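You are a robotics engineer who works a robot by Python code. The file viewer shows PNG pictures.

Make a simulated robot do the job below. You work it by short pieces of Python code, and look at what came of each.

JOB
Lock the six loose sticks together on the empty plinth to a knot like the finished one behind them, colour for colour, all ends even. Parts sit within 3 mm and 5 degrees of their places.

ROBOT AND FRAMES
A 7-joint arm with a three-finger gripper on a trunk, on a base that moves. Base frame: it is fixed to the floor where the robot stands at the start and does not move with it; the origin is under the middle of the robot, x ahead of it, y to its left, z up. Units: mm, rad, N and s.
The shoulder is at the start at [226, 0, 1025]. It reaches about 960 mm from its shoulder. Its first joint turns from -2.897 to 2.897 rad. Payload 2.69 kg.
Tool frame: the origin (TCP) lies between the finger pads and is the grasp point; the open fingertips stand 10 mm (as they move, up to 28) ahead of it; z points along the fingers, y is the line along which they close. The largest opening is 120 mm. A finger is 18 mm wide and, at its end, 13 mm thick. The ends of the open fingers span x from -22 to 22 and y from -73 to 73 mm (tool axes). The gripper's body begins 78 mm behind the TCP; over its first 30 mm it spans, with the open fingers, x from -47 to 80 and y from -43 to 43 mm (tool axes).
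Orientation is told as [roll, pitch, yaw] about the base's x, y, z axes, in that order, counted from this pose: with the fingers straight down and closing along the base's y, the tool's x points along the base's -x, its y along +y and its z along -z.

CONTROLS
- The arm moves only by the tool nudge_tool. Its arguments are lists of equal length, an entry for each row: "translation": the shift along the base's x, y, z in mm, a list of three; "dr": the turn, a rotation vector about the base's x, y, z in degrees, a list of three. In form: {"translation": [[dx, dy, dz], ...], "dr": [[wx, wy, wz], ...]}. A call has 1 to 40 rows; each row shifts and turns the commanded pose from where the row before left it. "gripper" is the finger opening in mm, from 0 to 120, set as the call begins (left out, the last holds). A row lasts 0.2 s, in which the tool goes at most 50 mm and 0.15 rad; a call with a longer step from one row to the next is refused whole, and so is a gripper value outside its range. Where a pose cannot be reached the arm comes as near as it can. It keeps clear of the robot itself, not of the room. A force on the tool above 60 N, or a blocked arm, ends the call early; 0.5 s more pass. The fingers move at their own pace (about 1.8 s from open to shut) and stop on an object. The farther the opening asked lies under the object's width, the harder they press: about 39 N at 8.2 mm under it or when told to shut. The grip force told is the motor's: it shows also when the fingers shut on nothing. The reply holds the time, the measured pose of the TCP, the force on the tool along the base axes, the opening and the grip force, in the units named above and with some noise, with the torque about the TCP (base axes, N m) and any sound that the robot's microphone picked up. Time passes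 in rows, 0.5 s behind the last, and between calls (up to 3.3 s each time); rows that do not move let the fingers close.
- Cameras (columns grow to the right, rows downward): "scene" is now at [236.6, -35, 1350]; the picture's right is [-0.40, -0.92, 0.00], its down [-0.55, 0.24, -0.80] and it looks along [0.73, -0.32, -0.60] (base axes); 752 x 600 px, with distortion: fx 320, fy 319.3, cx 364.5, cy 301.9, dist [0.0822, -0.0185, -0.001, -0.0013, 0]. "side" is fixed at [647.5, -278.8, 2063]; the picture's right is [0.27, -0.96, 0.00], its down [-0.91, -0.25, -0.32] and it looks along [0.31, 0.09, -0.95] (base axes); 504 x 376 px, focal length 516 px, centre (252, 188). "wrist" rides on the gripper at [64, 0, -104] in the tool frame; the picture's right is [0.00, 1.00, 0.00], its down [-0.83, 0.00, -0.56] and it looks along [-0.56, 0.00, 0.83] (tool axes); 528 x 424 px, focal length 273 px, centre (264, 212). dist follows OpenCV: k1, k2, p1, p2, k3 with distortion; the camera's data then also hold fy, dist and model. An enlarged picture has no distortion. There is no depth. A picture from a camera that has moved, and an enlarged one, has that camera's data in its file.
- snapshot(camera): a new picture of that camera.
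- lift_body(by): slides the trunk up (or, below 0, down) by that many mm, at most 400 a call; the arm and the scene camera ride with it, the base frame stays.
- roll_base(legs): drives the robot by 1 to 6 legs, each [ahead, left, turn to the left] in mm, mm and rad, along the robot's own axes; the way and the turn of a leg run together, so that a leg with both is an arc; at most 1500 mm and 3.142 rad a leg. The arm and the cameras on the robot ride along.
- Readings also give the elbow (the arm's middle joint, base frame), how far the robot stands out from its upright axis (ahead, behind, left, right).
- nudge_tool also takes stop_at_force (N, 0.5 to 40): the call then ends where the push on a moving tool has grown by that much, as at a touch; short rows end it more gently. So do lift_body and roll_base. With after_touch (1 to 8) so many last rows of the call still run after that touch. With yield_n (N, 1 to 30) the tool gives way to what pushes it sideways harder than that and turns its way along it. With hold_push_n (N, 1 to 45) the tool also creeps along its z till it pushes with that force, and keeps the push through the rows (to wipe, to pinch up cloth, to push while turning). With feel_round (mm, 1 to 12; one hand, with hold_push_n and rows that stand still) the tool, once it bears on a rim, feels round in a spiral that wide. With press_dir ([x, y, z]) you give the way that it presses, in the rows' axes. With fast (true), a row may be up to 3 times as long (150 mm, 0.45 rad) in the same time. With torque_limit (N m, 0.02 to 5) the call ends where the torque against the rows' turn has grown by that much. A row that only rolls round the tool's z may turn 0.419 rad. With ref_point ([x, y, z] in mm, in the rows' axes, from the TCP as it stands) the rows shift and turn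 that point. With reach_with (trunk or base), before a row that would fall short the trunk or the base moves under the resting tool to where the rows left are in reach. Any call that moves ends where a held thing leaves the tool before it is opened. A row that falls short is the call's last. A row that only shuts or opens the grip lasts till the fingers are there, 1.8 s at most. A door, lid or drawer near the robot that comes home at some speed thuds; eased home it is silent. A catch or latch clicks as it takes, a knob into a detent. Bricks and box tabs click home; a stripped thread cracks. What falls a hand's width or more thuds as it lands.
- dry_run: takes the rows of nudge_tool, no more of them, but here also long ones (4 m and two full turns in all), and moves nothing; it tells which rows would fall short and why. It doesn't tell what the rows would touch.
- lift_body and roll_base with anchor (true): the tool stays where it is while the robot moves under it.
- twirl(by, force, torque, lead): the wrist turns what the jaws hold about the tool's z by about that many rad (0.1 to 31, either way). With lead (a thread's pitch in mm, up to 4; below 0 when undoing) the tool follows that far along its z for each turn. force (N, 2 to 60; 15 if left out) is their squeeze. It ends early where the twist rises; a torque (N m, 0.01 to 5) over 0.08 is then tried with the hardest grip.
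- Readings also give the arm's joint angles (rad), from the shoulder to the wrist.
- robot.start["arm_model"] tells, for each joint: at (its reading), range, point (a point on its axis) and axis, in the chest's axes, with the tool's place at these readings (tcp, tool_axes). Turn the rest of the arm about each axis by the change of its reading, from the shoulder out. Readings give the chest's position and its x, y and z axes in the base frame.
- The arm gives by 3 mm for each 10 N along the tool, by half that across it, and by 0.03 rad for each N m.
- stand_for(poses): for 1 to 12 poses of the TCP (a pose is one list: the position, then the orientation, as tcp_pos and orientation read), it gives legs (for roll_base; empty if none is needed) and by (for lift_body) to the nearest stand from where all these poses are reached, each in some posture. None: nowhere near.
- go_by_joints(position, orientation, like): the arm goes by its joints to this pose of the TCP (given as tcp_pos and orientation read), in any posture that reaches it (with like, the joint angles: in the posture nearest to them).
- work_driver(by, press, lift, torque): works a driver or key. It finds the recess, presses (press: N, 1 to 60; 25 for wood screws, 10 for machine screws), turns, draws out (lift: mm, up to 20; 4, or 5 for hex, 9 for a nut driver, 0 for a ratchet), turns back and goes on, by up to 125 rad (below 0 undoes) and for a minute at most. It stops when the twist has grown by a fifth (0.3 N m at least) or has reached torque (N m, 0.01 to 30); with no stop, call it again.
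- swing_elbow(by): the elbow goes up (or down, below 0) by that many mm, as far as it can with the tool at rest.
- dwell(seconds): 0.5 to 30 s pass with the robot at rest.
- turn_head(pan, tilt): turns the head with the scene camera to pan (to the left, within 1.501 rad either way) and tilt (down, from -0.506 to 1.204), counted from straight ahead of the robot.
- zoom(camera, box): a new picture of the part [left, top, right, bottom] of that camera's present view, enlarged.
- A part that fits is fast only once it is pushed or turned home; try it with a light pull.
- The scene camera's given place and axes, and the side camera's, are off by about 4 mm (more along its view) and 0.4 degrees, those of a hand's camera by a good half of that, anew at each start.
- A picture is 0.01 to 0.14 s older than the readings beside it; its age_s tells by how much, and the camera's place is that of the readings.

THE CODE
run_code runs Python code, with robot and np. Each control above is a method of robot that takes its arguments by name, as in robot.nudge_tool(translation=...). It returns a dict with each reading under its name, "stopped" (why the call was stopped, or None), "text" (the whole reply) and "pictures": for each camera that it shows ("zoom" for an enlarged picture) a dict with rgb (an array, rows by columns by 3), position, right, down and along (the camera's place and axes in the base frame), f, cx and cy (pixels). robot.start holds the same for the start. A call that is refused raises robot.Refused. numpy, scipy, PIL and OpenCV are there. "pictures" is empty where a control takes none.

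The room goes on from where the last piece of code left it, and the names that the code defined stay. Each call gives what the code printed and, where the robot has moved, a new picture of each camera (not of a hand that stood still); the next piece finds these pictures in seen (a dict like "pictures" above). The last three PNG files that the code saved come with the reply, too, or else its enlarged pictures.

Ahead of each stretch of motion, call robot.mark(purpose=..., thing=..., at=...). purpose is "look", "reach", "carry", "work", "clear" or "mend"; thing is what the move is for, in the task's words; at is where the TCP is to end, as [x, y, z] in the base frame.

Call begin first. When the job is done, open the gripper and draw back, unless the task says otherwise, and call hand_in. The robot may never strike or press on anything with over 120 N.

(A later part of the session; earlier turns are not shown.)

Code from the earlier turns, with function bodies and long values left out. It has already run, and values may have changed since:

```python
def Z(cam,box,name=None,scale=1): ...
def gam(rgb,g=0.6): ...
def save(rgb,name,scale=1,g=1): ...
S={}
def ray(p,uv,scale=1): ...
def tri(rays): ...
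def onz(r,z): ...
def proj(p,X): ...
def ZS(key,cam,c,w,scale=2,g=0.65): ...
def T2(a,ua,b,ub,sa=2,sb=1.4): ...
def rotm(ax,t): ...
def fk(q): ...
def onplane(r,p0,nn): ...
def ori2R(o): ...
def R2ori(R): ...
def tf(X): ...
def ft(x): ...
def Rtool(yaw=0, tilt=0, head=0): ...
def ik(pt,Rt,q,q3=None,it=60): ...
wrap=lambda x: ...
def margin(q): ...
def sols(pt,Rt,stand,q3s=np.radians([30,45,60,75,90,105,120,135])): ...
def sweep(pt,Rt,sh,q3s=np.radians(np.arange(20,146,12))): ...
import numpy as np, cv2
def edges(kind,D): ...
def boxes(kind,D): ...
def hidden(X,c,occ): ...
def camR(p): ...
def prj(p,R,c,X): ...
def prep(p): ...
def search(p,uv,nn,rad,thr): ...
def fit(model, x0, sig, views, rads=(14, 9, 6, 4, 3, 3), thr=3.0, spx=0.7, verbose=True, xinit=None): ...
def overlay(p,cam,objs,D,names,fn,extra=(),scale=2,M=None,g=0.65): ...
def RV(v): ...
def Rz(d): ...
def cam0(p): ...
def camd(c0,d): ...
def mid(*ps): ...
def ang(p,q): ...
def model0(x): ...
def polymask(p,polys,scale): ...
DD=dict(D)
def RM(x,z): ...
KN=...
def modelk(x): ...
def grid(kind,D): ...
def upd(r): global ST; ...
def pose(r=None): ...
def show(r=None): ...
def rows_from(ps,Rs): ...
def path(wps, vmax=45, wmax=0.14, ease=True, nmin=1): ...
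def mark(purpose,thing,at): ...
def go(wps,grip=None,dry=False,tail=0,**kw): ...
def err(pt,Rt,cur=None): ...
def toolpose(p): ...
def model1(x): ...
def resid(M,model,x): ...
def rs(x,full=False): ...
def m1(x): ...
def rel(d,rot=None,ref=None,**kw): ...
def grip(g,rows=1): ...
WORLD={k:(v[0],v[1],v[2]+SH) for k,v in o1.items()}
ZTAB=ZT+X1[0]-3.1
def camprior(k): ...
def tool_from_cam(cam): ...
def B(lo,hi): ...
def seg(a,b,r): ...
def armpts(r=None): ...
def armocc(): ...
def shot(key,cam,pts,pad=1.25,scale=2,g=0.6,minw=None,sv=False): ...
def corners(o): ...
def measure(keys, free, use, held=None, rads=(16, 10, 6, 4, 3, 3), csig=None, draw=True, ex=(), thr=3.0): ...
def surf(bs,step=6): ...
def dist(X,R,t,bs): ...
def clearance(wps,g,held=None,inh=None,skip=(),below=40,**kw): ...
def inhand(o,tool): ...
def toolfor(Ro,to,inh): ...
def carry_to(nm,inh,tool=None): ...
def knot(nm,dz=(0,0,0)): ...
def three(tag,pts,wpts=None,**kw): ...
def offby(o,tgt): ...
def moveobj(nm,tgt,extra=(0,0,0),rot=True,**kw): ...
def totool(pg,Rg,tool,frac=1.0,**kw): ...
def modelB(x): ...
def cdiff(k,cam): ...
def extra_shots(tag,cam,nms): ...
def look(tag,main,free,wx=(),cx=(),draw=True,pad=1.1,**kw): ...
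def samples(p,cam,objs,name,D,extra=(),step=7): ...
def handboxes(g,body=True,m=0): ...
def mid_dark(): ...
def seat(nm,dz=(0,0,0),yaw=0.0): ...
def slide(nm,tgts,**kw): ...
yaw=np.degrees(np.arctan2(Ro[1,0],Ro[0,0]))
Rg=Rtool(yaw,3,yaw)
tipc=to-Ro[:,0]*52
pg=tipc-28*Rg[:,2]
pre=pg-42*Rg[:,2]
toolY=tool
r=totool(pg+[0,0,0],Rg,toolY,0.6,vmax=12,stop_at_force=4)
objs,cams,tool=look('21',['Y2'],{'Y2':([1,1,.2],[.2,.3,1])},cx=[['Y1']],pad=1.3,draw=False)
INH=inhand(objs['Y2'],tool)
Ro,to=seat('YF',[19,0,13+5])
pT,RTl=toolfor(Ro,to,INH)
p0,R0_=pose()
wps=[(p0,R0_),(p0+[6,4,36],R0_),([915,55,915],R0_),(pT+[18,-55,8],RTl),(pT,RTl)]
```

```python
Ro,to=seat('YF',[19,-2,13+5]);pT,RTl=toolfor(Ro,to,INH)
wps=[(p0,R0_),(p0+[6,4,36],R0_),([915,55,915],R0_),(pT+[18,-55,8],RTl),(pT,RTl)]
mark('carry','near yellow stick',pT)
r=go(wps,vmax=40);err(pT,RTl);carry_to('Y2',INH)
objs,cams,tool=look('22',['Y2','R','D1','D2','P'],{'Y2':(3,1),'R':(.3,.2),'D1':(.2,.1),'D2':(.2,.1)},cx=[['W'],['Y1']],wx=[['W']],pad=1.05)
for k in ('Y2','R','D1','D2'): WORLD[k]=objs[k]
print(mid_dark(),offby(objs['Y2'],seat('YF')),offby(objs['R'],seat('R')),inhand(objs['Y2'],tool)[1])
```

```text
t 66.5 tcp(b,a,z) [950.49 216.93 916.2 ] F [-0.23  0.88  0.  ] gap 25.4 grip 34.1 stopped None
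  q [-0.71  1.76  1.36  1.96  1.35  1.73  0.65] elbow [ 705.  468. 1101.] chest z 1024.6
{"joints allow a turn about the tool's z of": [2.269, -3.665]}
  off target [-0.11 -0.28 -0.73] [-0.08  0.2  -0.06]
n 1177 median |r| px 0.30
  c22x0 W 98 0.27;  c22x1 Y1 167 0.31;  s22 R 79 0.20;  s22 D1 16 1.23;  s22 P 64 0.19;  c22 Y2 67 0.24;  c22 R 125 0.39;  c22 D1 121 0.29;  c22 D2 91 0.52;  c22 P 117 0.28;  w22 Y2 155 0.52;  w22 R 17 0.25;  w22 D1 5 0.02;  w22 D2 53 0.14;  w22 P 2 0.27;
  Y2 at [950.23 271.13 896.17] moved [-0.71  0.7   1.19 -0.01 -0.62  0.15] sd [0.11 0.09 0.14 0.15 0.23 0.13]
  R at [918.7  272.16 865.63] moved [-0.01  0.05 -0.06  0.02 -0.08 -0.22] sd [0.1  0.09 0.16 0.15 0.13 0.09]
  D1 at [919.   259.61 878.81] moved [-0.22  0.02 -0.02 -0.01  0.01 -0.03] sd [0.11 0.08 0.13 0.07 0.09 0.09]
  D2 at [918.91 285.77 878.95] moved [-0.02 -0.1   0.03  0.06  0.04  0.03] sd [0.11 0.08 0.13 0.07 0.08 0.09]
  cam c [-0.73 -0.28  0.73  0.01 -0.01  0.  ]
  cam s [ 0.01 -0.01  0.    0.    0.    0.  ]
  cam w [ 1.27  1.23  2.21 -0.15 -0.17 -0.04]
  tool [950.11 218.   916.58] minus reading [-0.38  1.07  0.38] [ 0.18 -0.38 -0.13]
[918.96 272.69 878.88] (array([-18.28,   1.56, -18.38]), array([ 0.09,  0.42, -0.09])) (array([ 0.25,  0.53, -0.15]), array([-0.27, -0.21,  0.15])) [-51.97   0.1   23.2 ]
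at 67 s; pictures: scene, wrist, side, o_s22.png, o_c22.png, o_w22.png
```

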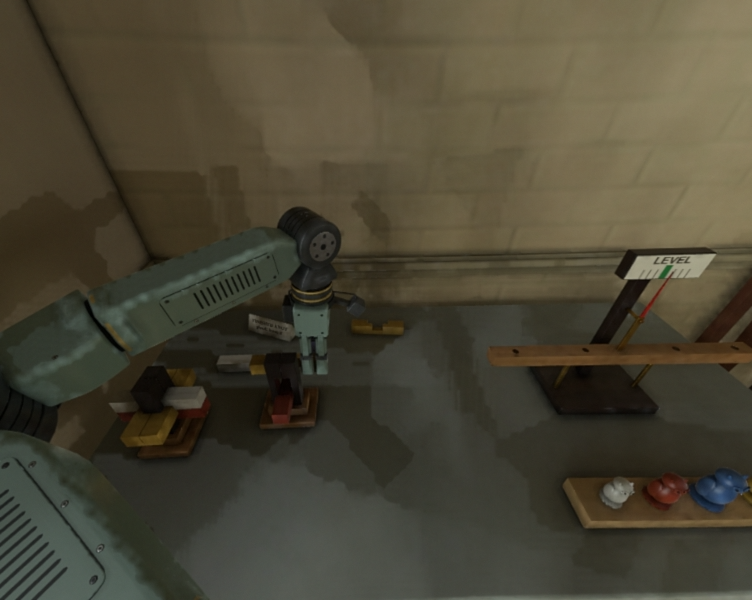

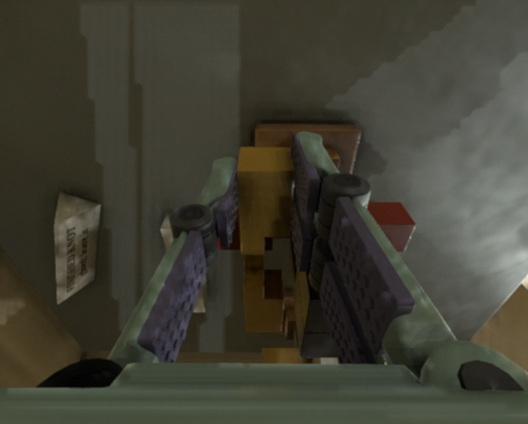

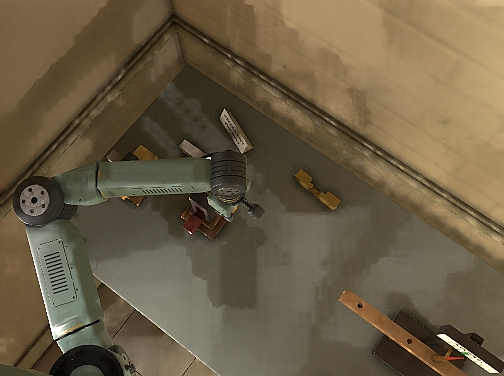

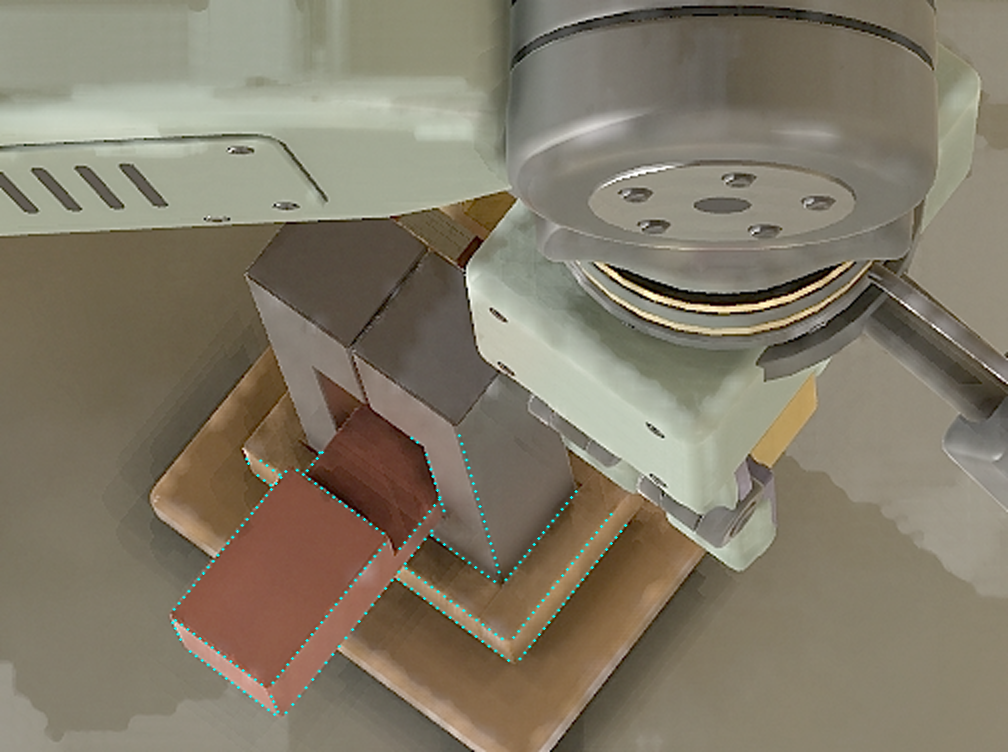

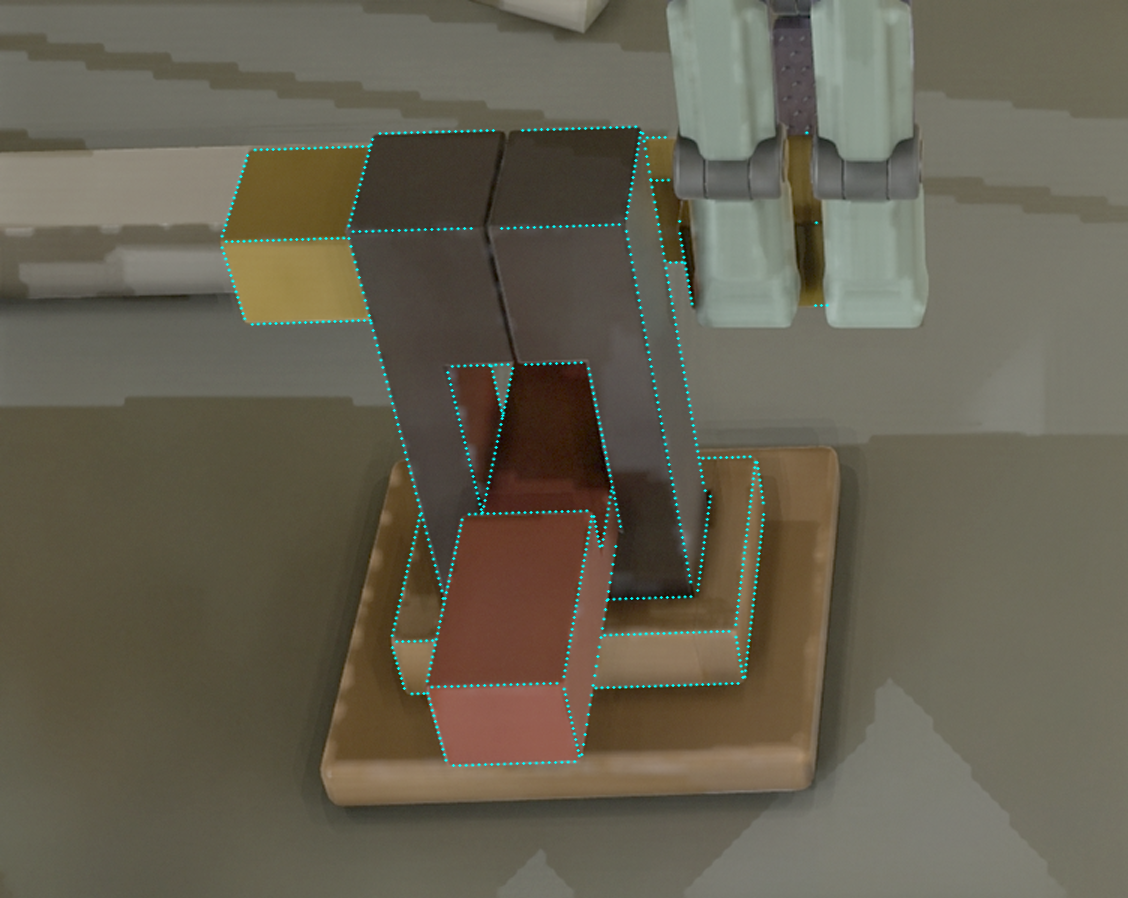

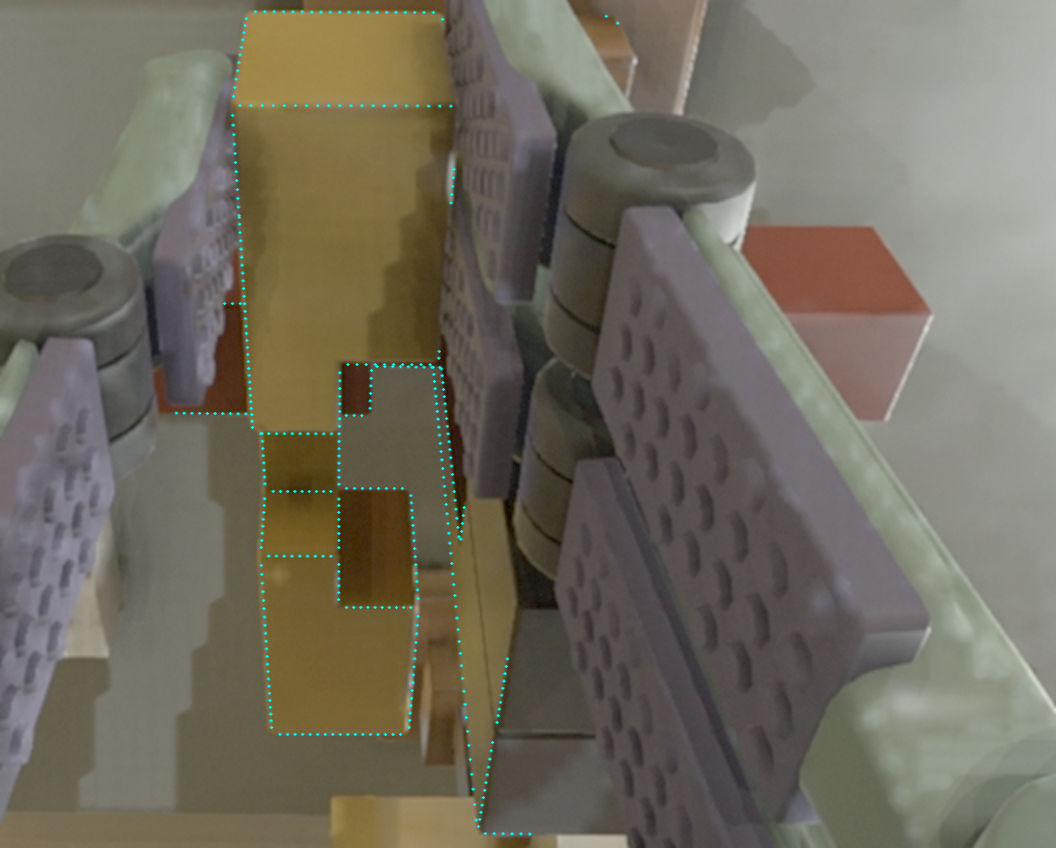

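```python
mark('carry','near yellow stick',pose()[0]+[-4,1.6,-1])
r=moveobj('Y2',seat('YF',[14.2,0,13+3.5]),vmax=2,nmin=3)
FREE={'R':(.3,.2),'D1':(.2,.1),'D2':(.2,.1)}
objs,cams,tool=look('23',['Y2','R','D1','D2','P'],{'Y2':(1.5,.5),**FREE},cx=[['W'],['Y1']],pad=1.05,draw=False)
for k in ('Y2','R','D1','D2'): WORLD[k]=objs[k]
print(mid_dark(),offby(objs['Y2'],seat('YF')),offby(objs['R'],seat('R')),inhand(objs['Y2'],tool)[1])
save(S['w23']['rgb'],'w23',1.5,0.55)
```

```text
correct [-4.08  1.56 -1.88] [ 0.09  0.42 -0.09]
t 67.6 tcp(b,a,z) [947.91 218.62 914.8 ] F [ 0.38 -0.71 -0.7 ] gap 25.4 grip 34.3 stopped None
  q [-0.72  1.76  1.36  1.98  1.35  1.73  0.65] elbow [ 705.  471. 1099.] chest z 1024.6
{"joints allow a turn about the tool's z of": [2.269, -3.665]}
n 1187 median |r| px 0.31
  c23x0 W 94 0.27;  c23x1 Y1 156 0.27;  s23 R 78 0.17;  s23 D1 14 1.08;  s23 P 56 0.14;  c23 Y2 56 0.22;  c23 R 126 0.43;  c23 D1 113 0.33;  c23 D2 89 0.51;  c23 P 116 0.28;  w23 Y2 199 0.63;  w23 R 15 0.24;  w23 D1 23 0.20;  w23 D2 46 0.24;  w23 P 6 0.17;
  Y2 at [946.7  272.06 894.74] moved [ 0.54 -0.64  0.46  0.13  0.04  0.23] sd [0.1  0.11 0.16 0.16 0.2  0.14]
  R at [918.72 272.16 865.58] moved [ 0.02  0.   -0.05  0.01 -0.04 -0.02] sd [0.1  0.09 0.16 0.15 0.13 0.09]
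  D1 at [918.97 259.62 878.81] moved [-0.03  0.01 -0.01 -0.   -0.   -0.03] sd [0.1  0.08 0.13 0.07 0.08 0.09]
  D2 at [918.84 285.75 878.94] moved [-0.08 -0.02 -0.01  0.01  0.04  0.  ] sd [0.11 0.08 0.13 0.07 0.08 0.09]
  cam c [-0.6  -0.26  0.69  0.01 -0.01  0.01]
  cam s [ 0.01 -0.01  0.    0.    0.    0.  ]
  cam w [ 0.55 -0.41  0.32 -0.14 -0.13 -0.01]
  tool [946.66 218.78 915.42] minus reading [-1.25  0.15  0.62] [ 0.06 -0.15 -0.  ]
[918.9  272.69 878.87] (array([-14.8 ,   0.63, -16.97]), array([-0.13, -0.04, -0.23])) (array([ 0.18,  0.52, -0.11]), array([-0.28, -0.17,  0.17])) [-52.11   0.08  23.48]
at 68 s; pictures: scene, wrist, side, w23.png
```

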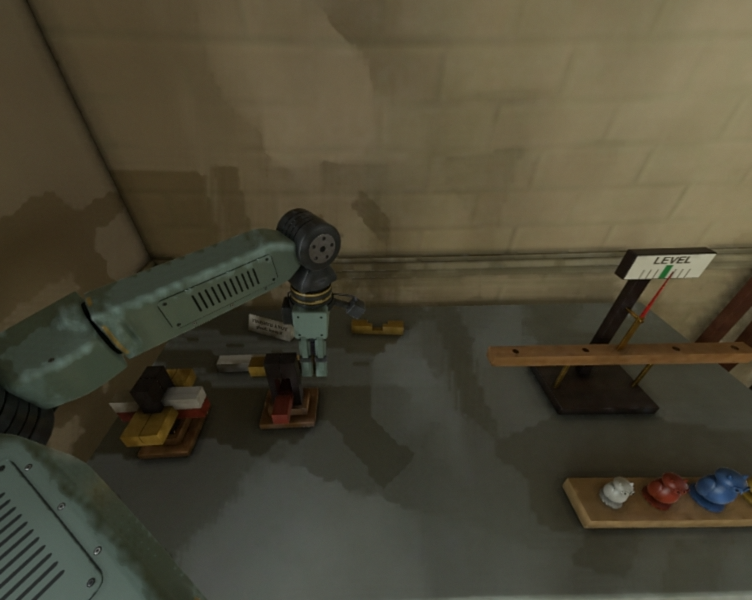

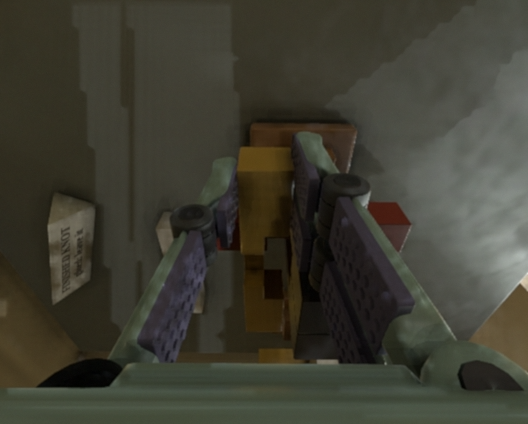

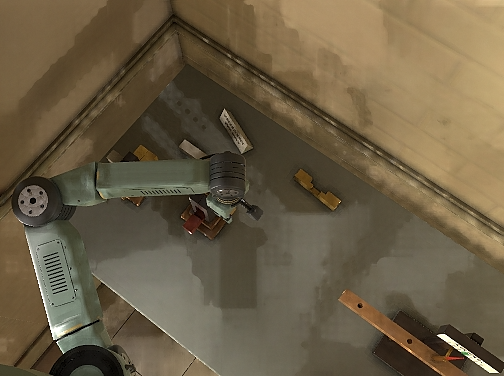

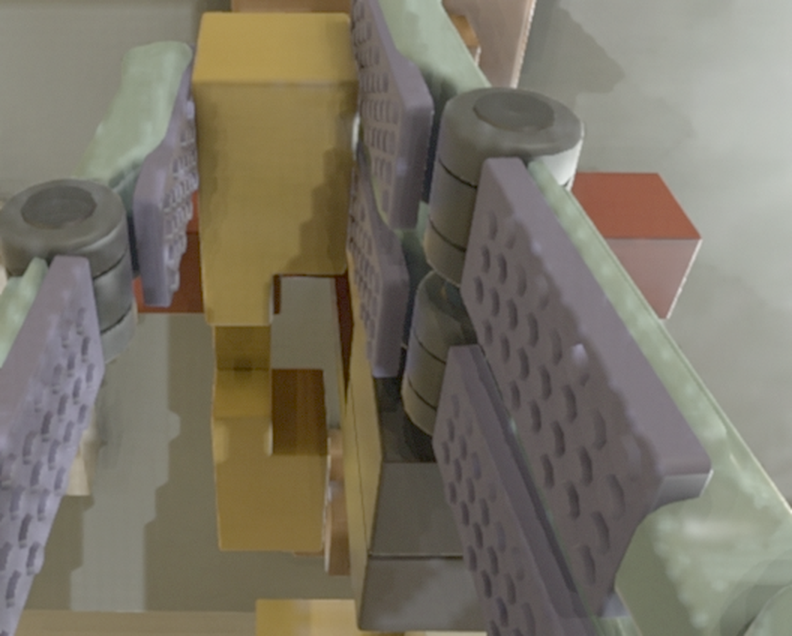

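```python
mark('work','near yellow stick',pose()[0]+[-15,0.5,-1.5])
r=slide('Y2',[seat('YF',[14.0,-0.1,13+3.8]),seat('YF',[0.0,-0.15,13+2.0])],vmax=1.5,stop_at_force=2.5,tail=2)
objs,cams,tool=look('24',['Y2','R','D1','D2','P'],{'Y2':(1.5,.5),'R':(.5,.3),'D1':(.5,.3),'D2':(.5,.3)},cx=[['W'],['Y1']],pad=1.05,draw=True)
for k in ('Y2','R','D1','D2'): WORLD[k]=objs[k]
print(mid_dark(),offby(objs['Y2'],seat('YF')),offby(objs['R'],seat('R')),inhand(objs['Y2'],tool)[1])
```

```text
t 70.6 tcp(b,a,z) [932.25 219.79 914.2 ] F [ 0.72 -1.33 -0.9 ] gap 25.4 grip 34.8 stopped None
  q [-0.75  1.75  1.35  2.03  1.34  1.72  0.63] elbow [ 696.  478. 1097.] chest z 1024.6
{'mean force': [-0.02, -0.35, -0.56], "joints allow a turn about the tool's z of": [2.269, -3.665]}
n 994 median |r| px 0.33
  c24x0 W 88 0.24;  c24x1 Y1 131 0.26;  s24 R 66 0.12;  s24 D1 1 0.87;  s24 P 35 0.13;  c24 Y2 62 0.19;  c24 R 125 0.48;  c24 D1 85 0.39;  c24 D2 89 0.57;  c24 P 118 0.31;  w24 Y2 145 0.53;  w24 R 4 0.35;  w24 D1 30 0.47;  w24 D2 5 0.09;  w24 P 10 0.17;
  Y2 at [931.46 273.13 892.28] moved [-0.44  0.59 -0.49  0.31  0.2   0.24] sd [0.26 0.17 0.3  0.16 0.23 0.16]
  R at [918.59 272.27 865.52] moved [-0.13  0.11 -0.06  0.05  0.05 -0.09] sd [0.12 0.11 0.23 0.18 0.17 0.1 ]
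  D1 at [918.94 259.72 879.  ] moved [-0.03  0.1   0.19 -0.12 -0.05  0.11] sd [0.26 0.11 0.26 0.1  0.18 0.21]
  D2 at [918.74 285.75 878.97] moved [-0.09 -0.    0.03 -0.06  0.06 -0.  ] sd [0.28 0.13 0.26 0.12 0.21 0.23]
  cam c [-0.47 -0.33  0.65  0.01 -0.02  0.01]
  cam s [ 0.   -0.01  0.    0.    0.    0.  ]
  cam w [ 1.12 -1.04  1.7  -0.33 -0.29 -0.25]
  tool [931.31 219.73 912.79] minus reading [-0.94 -0.06 -1.41] [ 0.45 -0.55 -0.03]
[918.84 272.73 878.99] (array([  0.38,  -0.39, -14.4 ]), array([-0.31, -0.2 , -0.24])) (array([0.25, 0.46, 0.07]), array([-0.33, -0.22,  0.26])) [-52.15   0.04  23.51]
at 71 s; pictures: scene, wrist, side, o_s24.png, o_c24.png, o_w24.png
```

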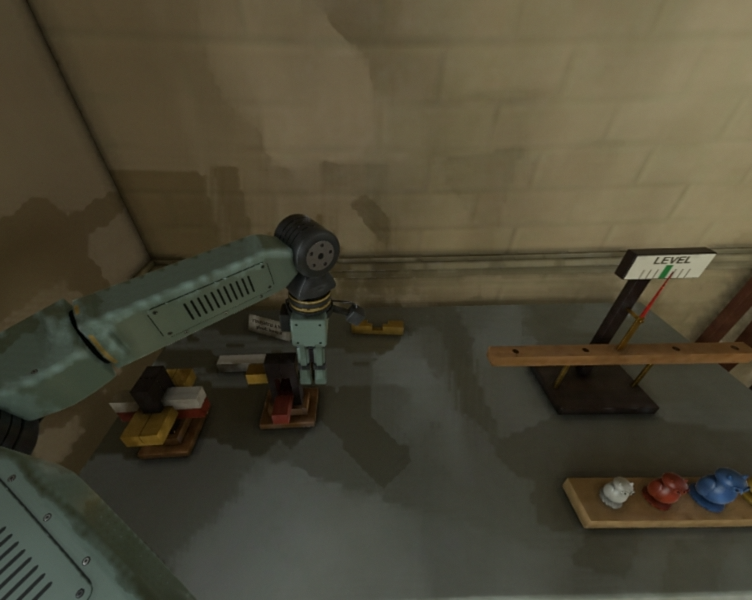

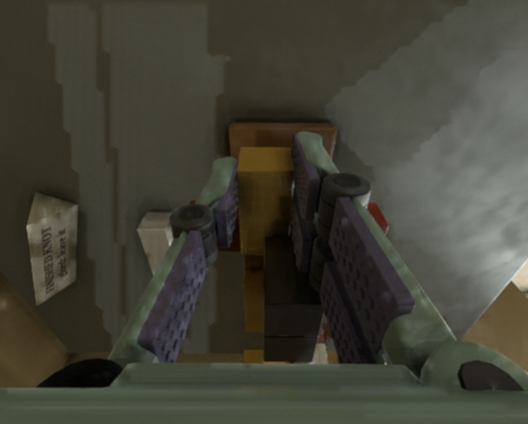

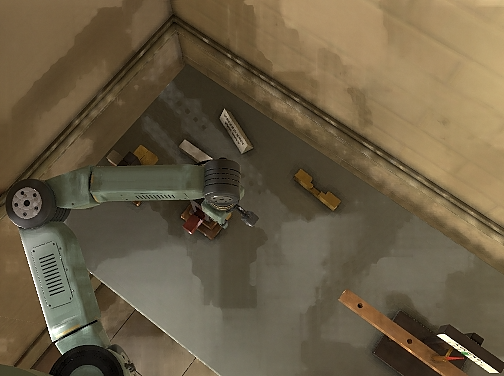

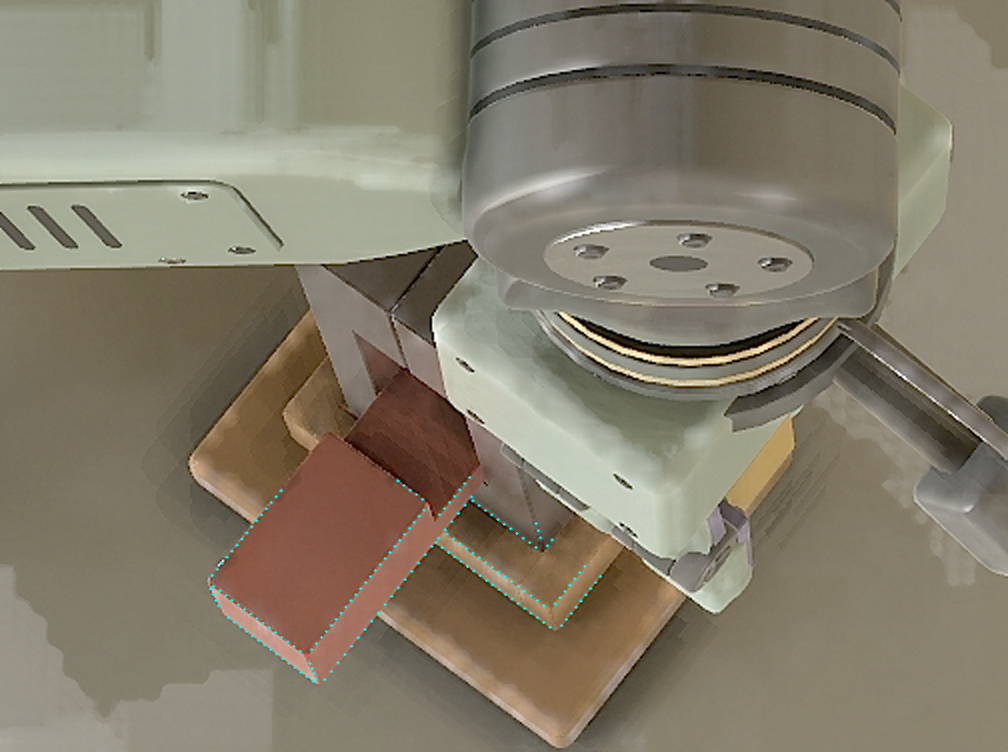

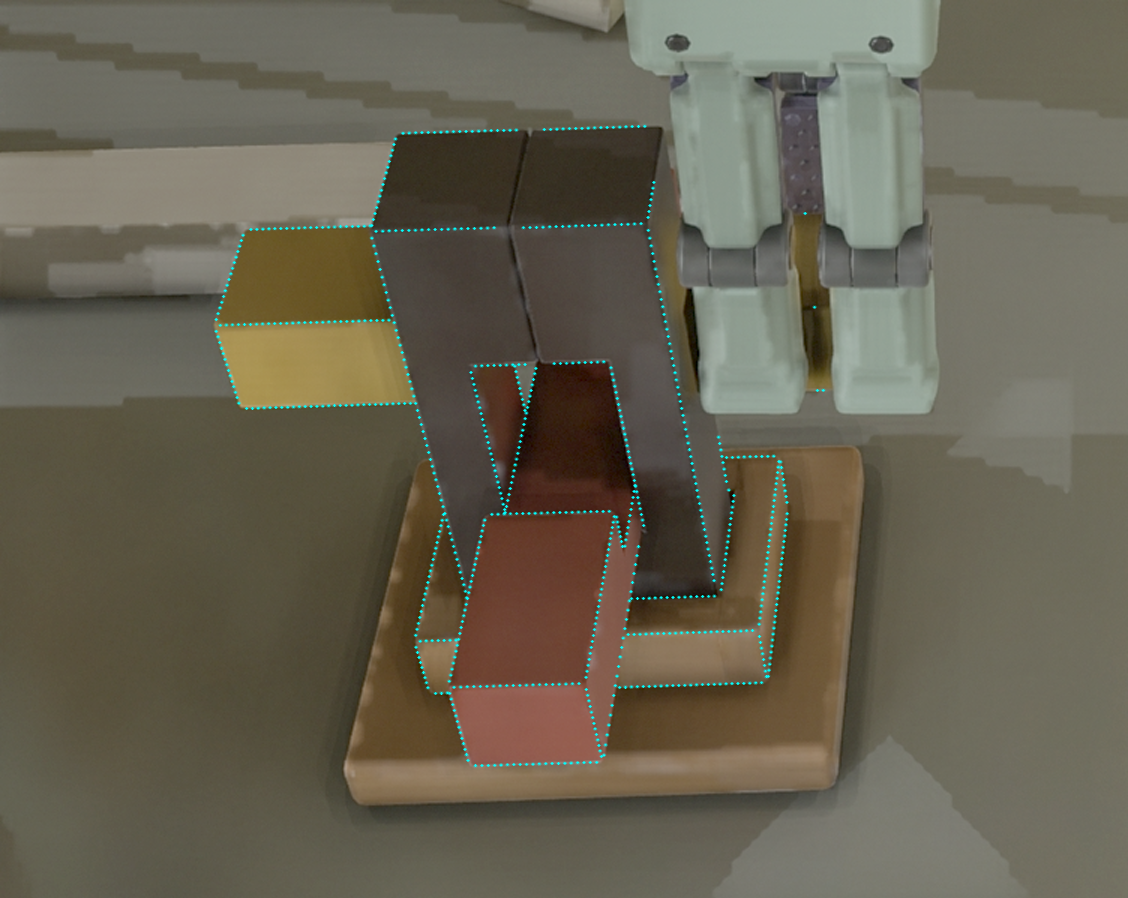

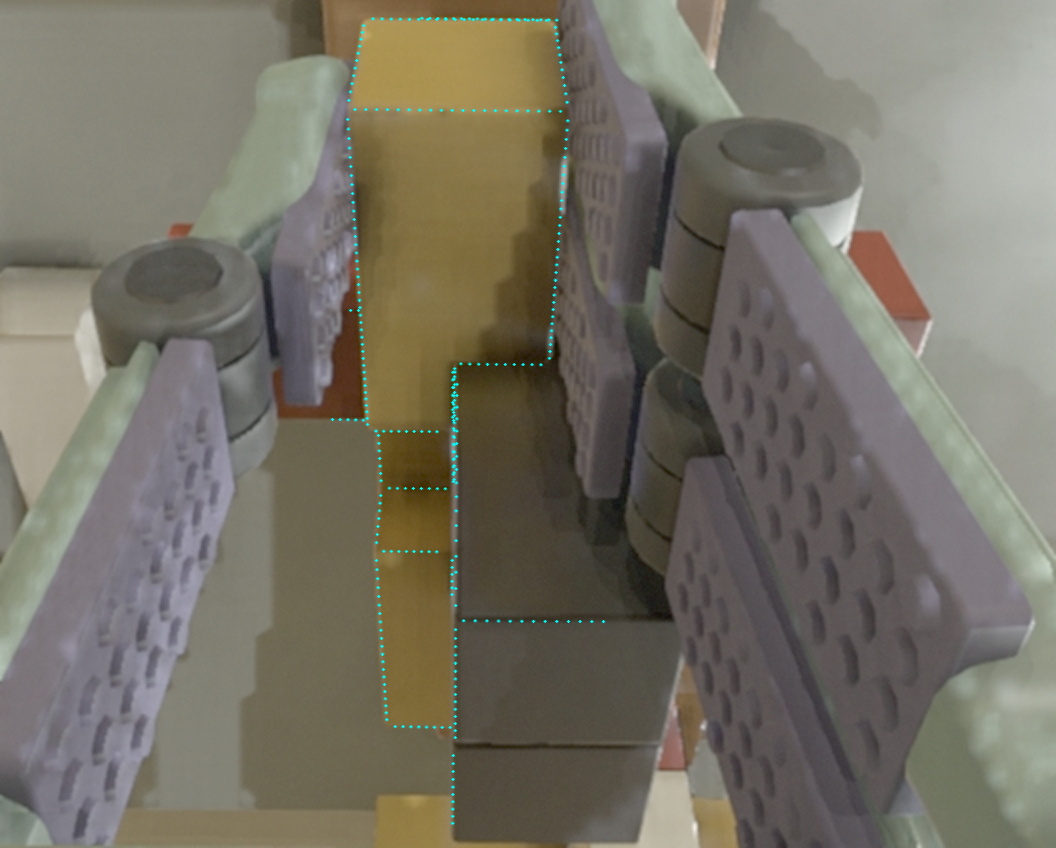

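```python
mark('carry','near yellow stick',pose()[0]+[0.3,-0.4,-14.5])
r=moveobj('Y2',seat('YF',[-0.1,0,-0.3]),vmax=1.8,stop_at_force=4,tail=2)
objs,cams,tool=look('25',['Y2','R','D1','D2','P'],{'Y2':(1.5,.5),'R':(.5,.3),'D1':(.3,.1),'D2':(.3,.1)},cx=[['W'],['Y1']],pad=1.05,draw=False)
for k in ('Y2','R','D1','D2'): WORLD[k]=objs[k]
print(mid_dark(),offby(objs['Y2'],seat('YF')),offby(objs['R'],seat('R')),inhand(objs['Y2'],tool)[1])
save(S['w25']['rgb'],'w25',1.5,0.55);save(S['c25']['rgb'],'c25',1.2,0.55)
```

```text
correct [  0.28  -0.39 -14.7 ] [-0.31 -0.2  -0.24]
t 73.2 tcp(b,a,z) [931.4  218.39 898.9 ] F [-0.04  0.09  1.9 ] gap 25.4 grip 33.9 stopped None
  q [-0.75  1.74  1.38  2.04  1.37  1.71  0.63] elbow [ 698.  477. 1092.] chest z 1024.7
{'mean force': [0.2, -0.36, 1.7], "joints allow a turn about the tool's z of": [2.269, -3.665]}
n 914 median |r| px 0.32
  c25x0 W 66 0.25;  c25x1 Y1 125 0.27;  s25 R 57 0.13;  s25 P 36 0.13;  c25 Y2 75 0.20;  c25 R 122 0.45;  c25 D1 81 0.35;  c25 D2 89 0.39;  c25 P 108 0.35;  w25 Y2 102 0.65;  w25 R 11 0.46;  w25 D1 37 0.54;  w25 D2 5 0.29;
  Y2 at [932.43 273.01 878.36] moved [ 0.69  0.27  0.77  0.11  0.02 -0.53] sd [0.17 0.12 0.21 0.16 0.23 0.13]
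  R at [919.63 272.3  865.5 ] moved [ 1.03  0.03 -0.02  0.11  0.71 -0.38] sd [0.12 0.11 0.21 0.18 0.16 0.11]
  D1 at [918.94 259.7  879.04] moved [ 0.   -0.02  0.04  0.03 -0.01  0.01] sd [0.17 0.1  0.19 0.07 0.09 0.1 ]
  D2 at [918.46 285.74 879.05] moved [-0.28 -0.01  0.08  0.01 -0.01  0.01] sd [0.17 0.1  0.19 0.07 0.09 0.1 ]
  cam c [-0.47 -0.02  0.5   0.03 -0.02  0.02]
  cam s [ 0.01 -0.01  0.    0.    0.    0.  ]
  cam w [ 1.   -0.46  2.83 -0.41  0.03 -0.03]
  tool [931.74 219.99 898.1 ] minus reading [ 0.34  1.61 -0.8 ] [ 0.5  -0.06 -0.03]
[918.7  272.72 879.04] (array([-0.73, -0.29, -0.41]), array([-0.11, -0.02,  0.53])) (array([-0.92,  0.42,  0.15]), array([-0.44, -0.93,  0.64])) [-51.72  -0.21  22.92]
at 73 s; pictures: scene, wrist, side, w25.png, c25.png
```

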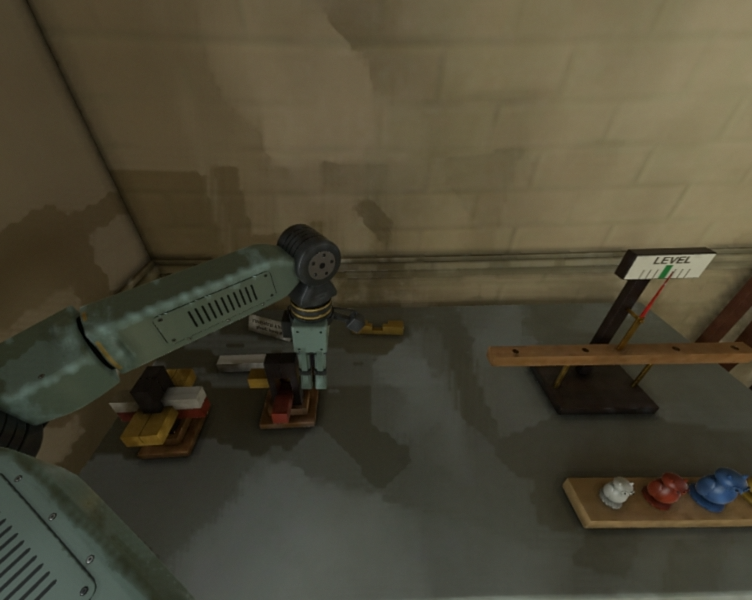

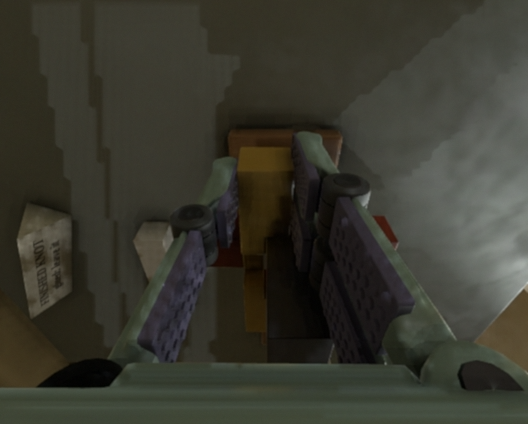

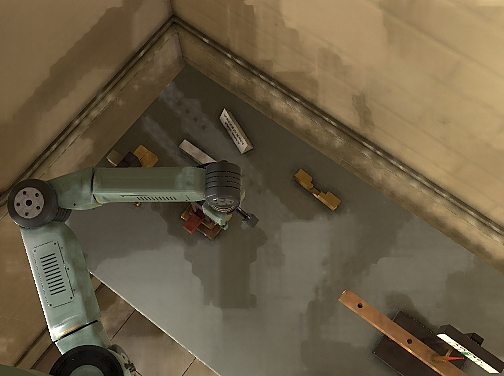

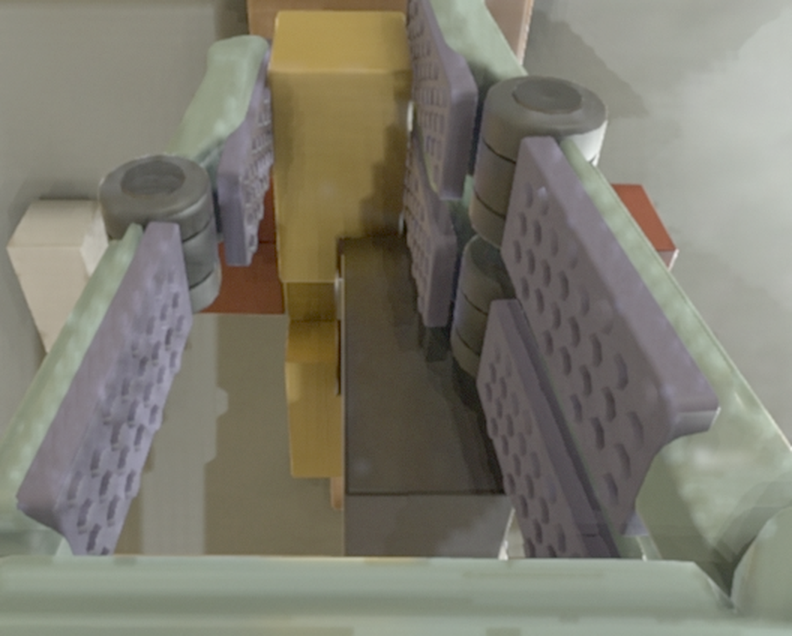

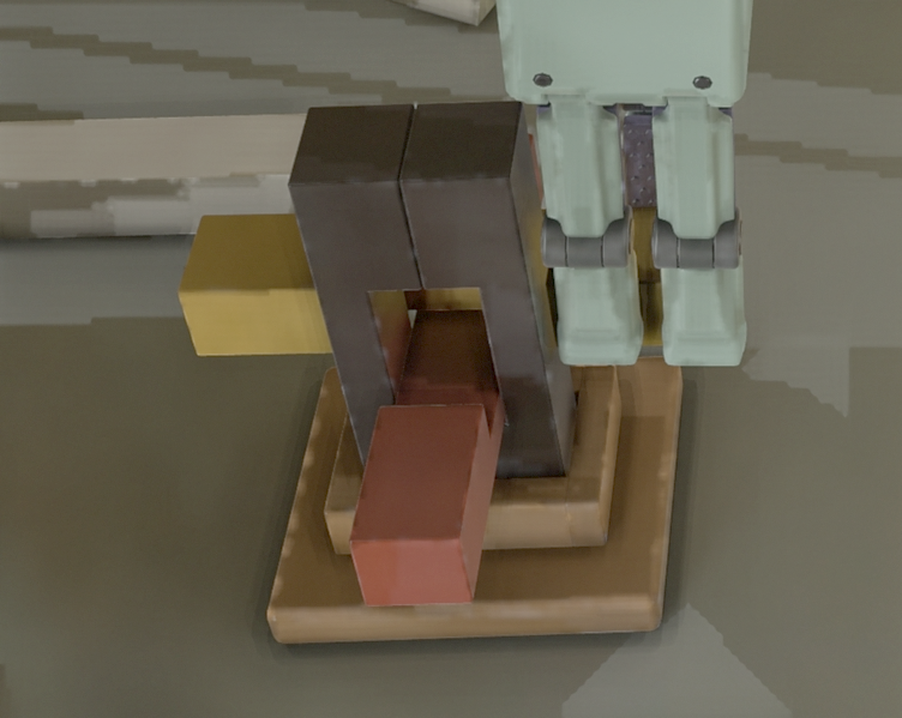

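```python
p0,R0_=pose()
wps=[(p0,R0_),(p0+[1,-3,26],R0_),(p0+[22,-22,42],R0_)]
clearance(wps,40,below=30)
mark('clear','near yellow stick',wps[-1][0]);grip(40)
r=go(wps,vmax=16)
objs,cams,tool=look('26',['Y2','R','D1','D2','P'],{'Y2':(1.5,.7),'R':(1,.7),'D1':(.3,.1),'D2':(.3,.1)},cx=[['W'],['Y1']],pad=1.05,draw=True)
for k in ('Y2','R','D1','D2'): WORLD[k]=objs[k]
print(mid_dark(),offby(objs['Y2'],seat('YF')),offby(objs['R'],seat('R')))
```

```text
clear hand ['D1 4.6@0/7', 'R 18.0@0/7', 'Y2 7.2@0/7']
t 74.0 tcp(b,a,z) [932.43 220.18 896.8 ] F [-0.28 -0.11  0.3 ] gap 39.7 grip 0.1 stopped None
  q [-0.75  1.73  1.38  2.04  1.37  1.7   0.63] elbow [ 698.  478. 1091.] chest z 1024.6
t 75.7 tcp(b,a,z) [953.91 195.75 939.1 ] F [-0.07 -1.21 -0.4 ] gap 39.7 grip 0.1 stopped None
  q [-0.66  1.8   1.33  1.93  1.3   1.75  0.63] elbow [ 723.  456. 1114.] chest z 1024.6
{"joints allow a turn about the tool's z of": [2.443, -3.665]}
n 1342 median |r| px 0.33
  c26x0 W 116 0.25;  c26x1 Y1 181 0.30;  s26 Y2 35 0.18;  s26 R 77 0.21;  s26 D1 14 1.31;  s26 P 57 0.17;  c26 Y2 153 0.31;  c26 R 132 0.44;  c26 D1 105 0.40;  c26 D2 86 0.50;  c26 P 119 0.24;  w26 Y2 128 0.49;  w26 R 54 0.61;  w26 D1 35 0.30;  w26 D2 50 0.35;
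  Y2 at [932.59 273.23 878.11] moved [ 0.15  0.22 -0.25 -0.11  0.21  0.21] sd [0.1  0.07 0.15 0.11 0.18 0.09]
  R at [919.18 272.36 865.59] moved [-0.45  0.06  0.09 -0.09 -0.56  0.16] sd [0.11 0.08 0.2  0.2  0.14 0.07]
  D1 at [919.   259.72 878.95] moved [ 0.06  0.02 -0.09  0.04  0.06 -0.03] sd [0.11 0.09 0.17 0.07 0.08 0.09]
  D2 at [918.79 285.76 878.91] moved [ 0.33  0.02 -0.15 -0.03 -0.    0.01] sd [0.12 0.09 0.16 0.07 0.08 0.09]
  cam c [-0.7  -0.26  0.71  0.01 -0.01  0.01]
  cam s [ 0.  0. -0. -0.  0. -0.]
  cam w [ 2.09  0.86  1.72 -0.06 -0.24 -0.2 ]
  tool [953.69 196.97 940.56] minus reading [-0.22  1.22  1.46] [ 0.18 -0.28  0.1 ]
[918.89 272.74 878.93] (array([-0.69, -0.49, -0.28]), array([ 0.  , -0.22,  0.32])) (array([-0.28,  0.38, -0.06]), array([-0.36, -0.36,  0.48]))
at 76 s; pictures: scene, wrist, side, o_s26.png, o_c26.png, o_w26.png
```

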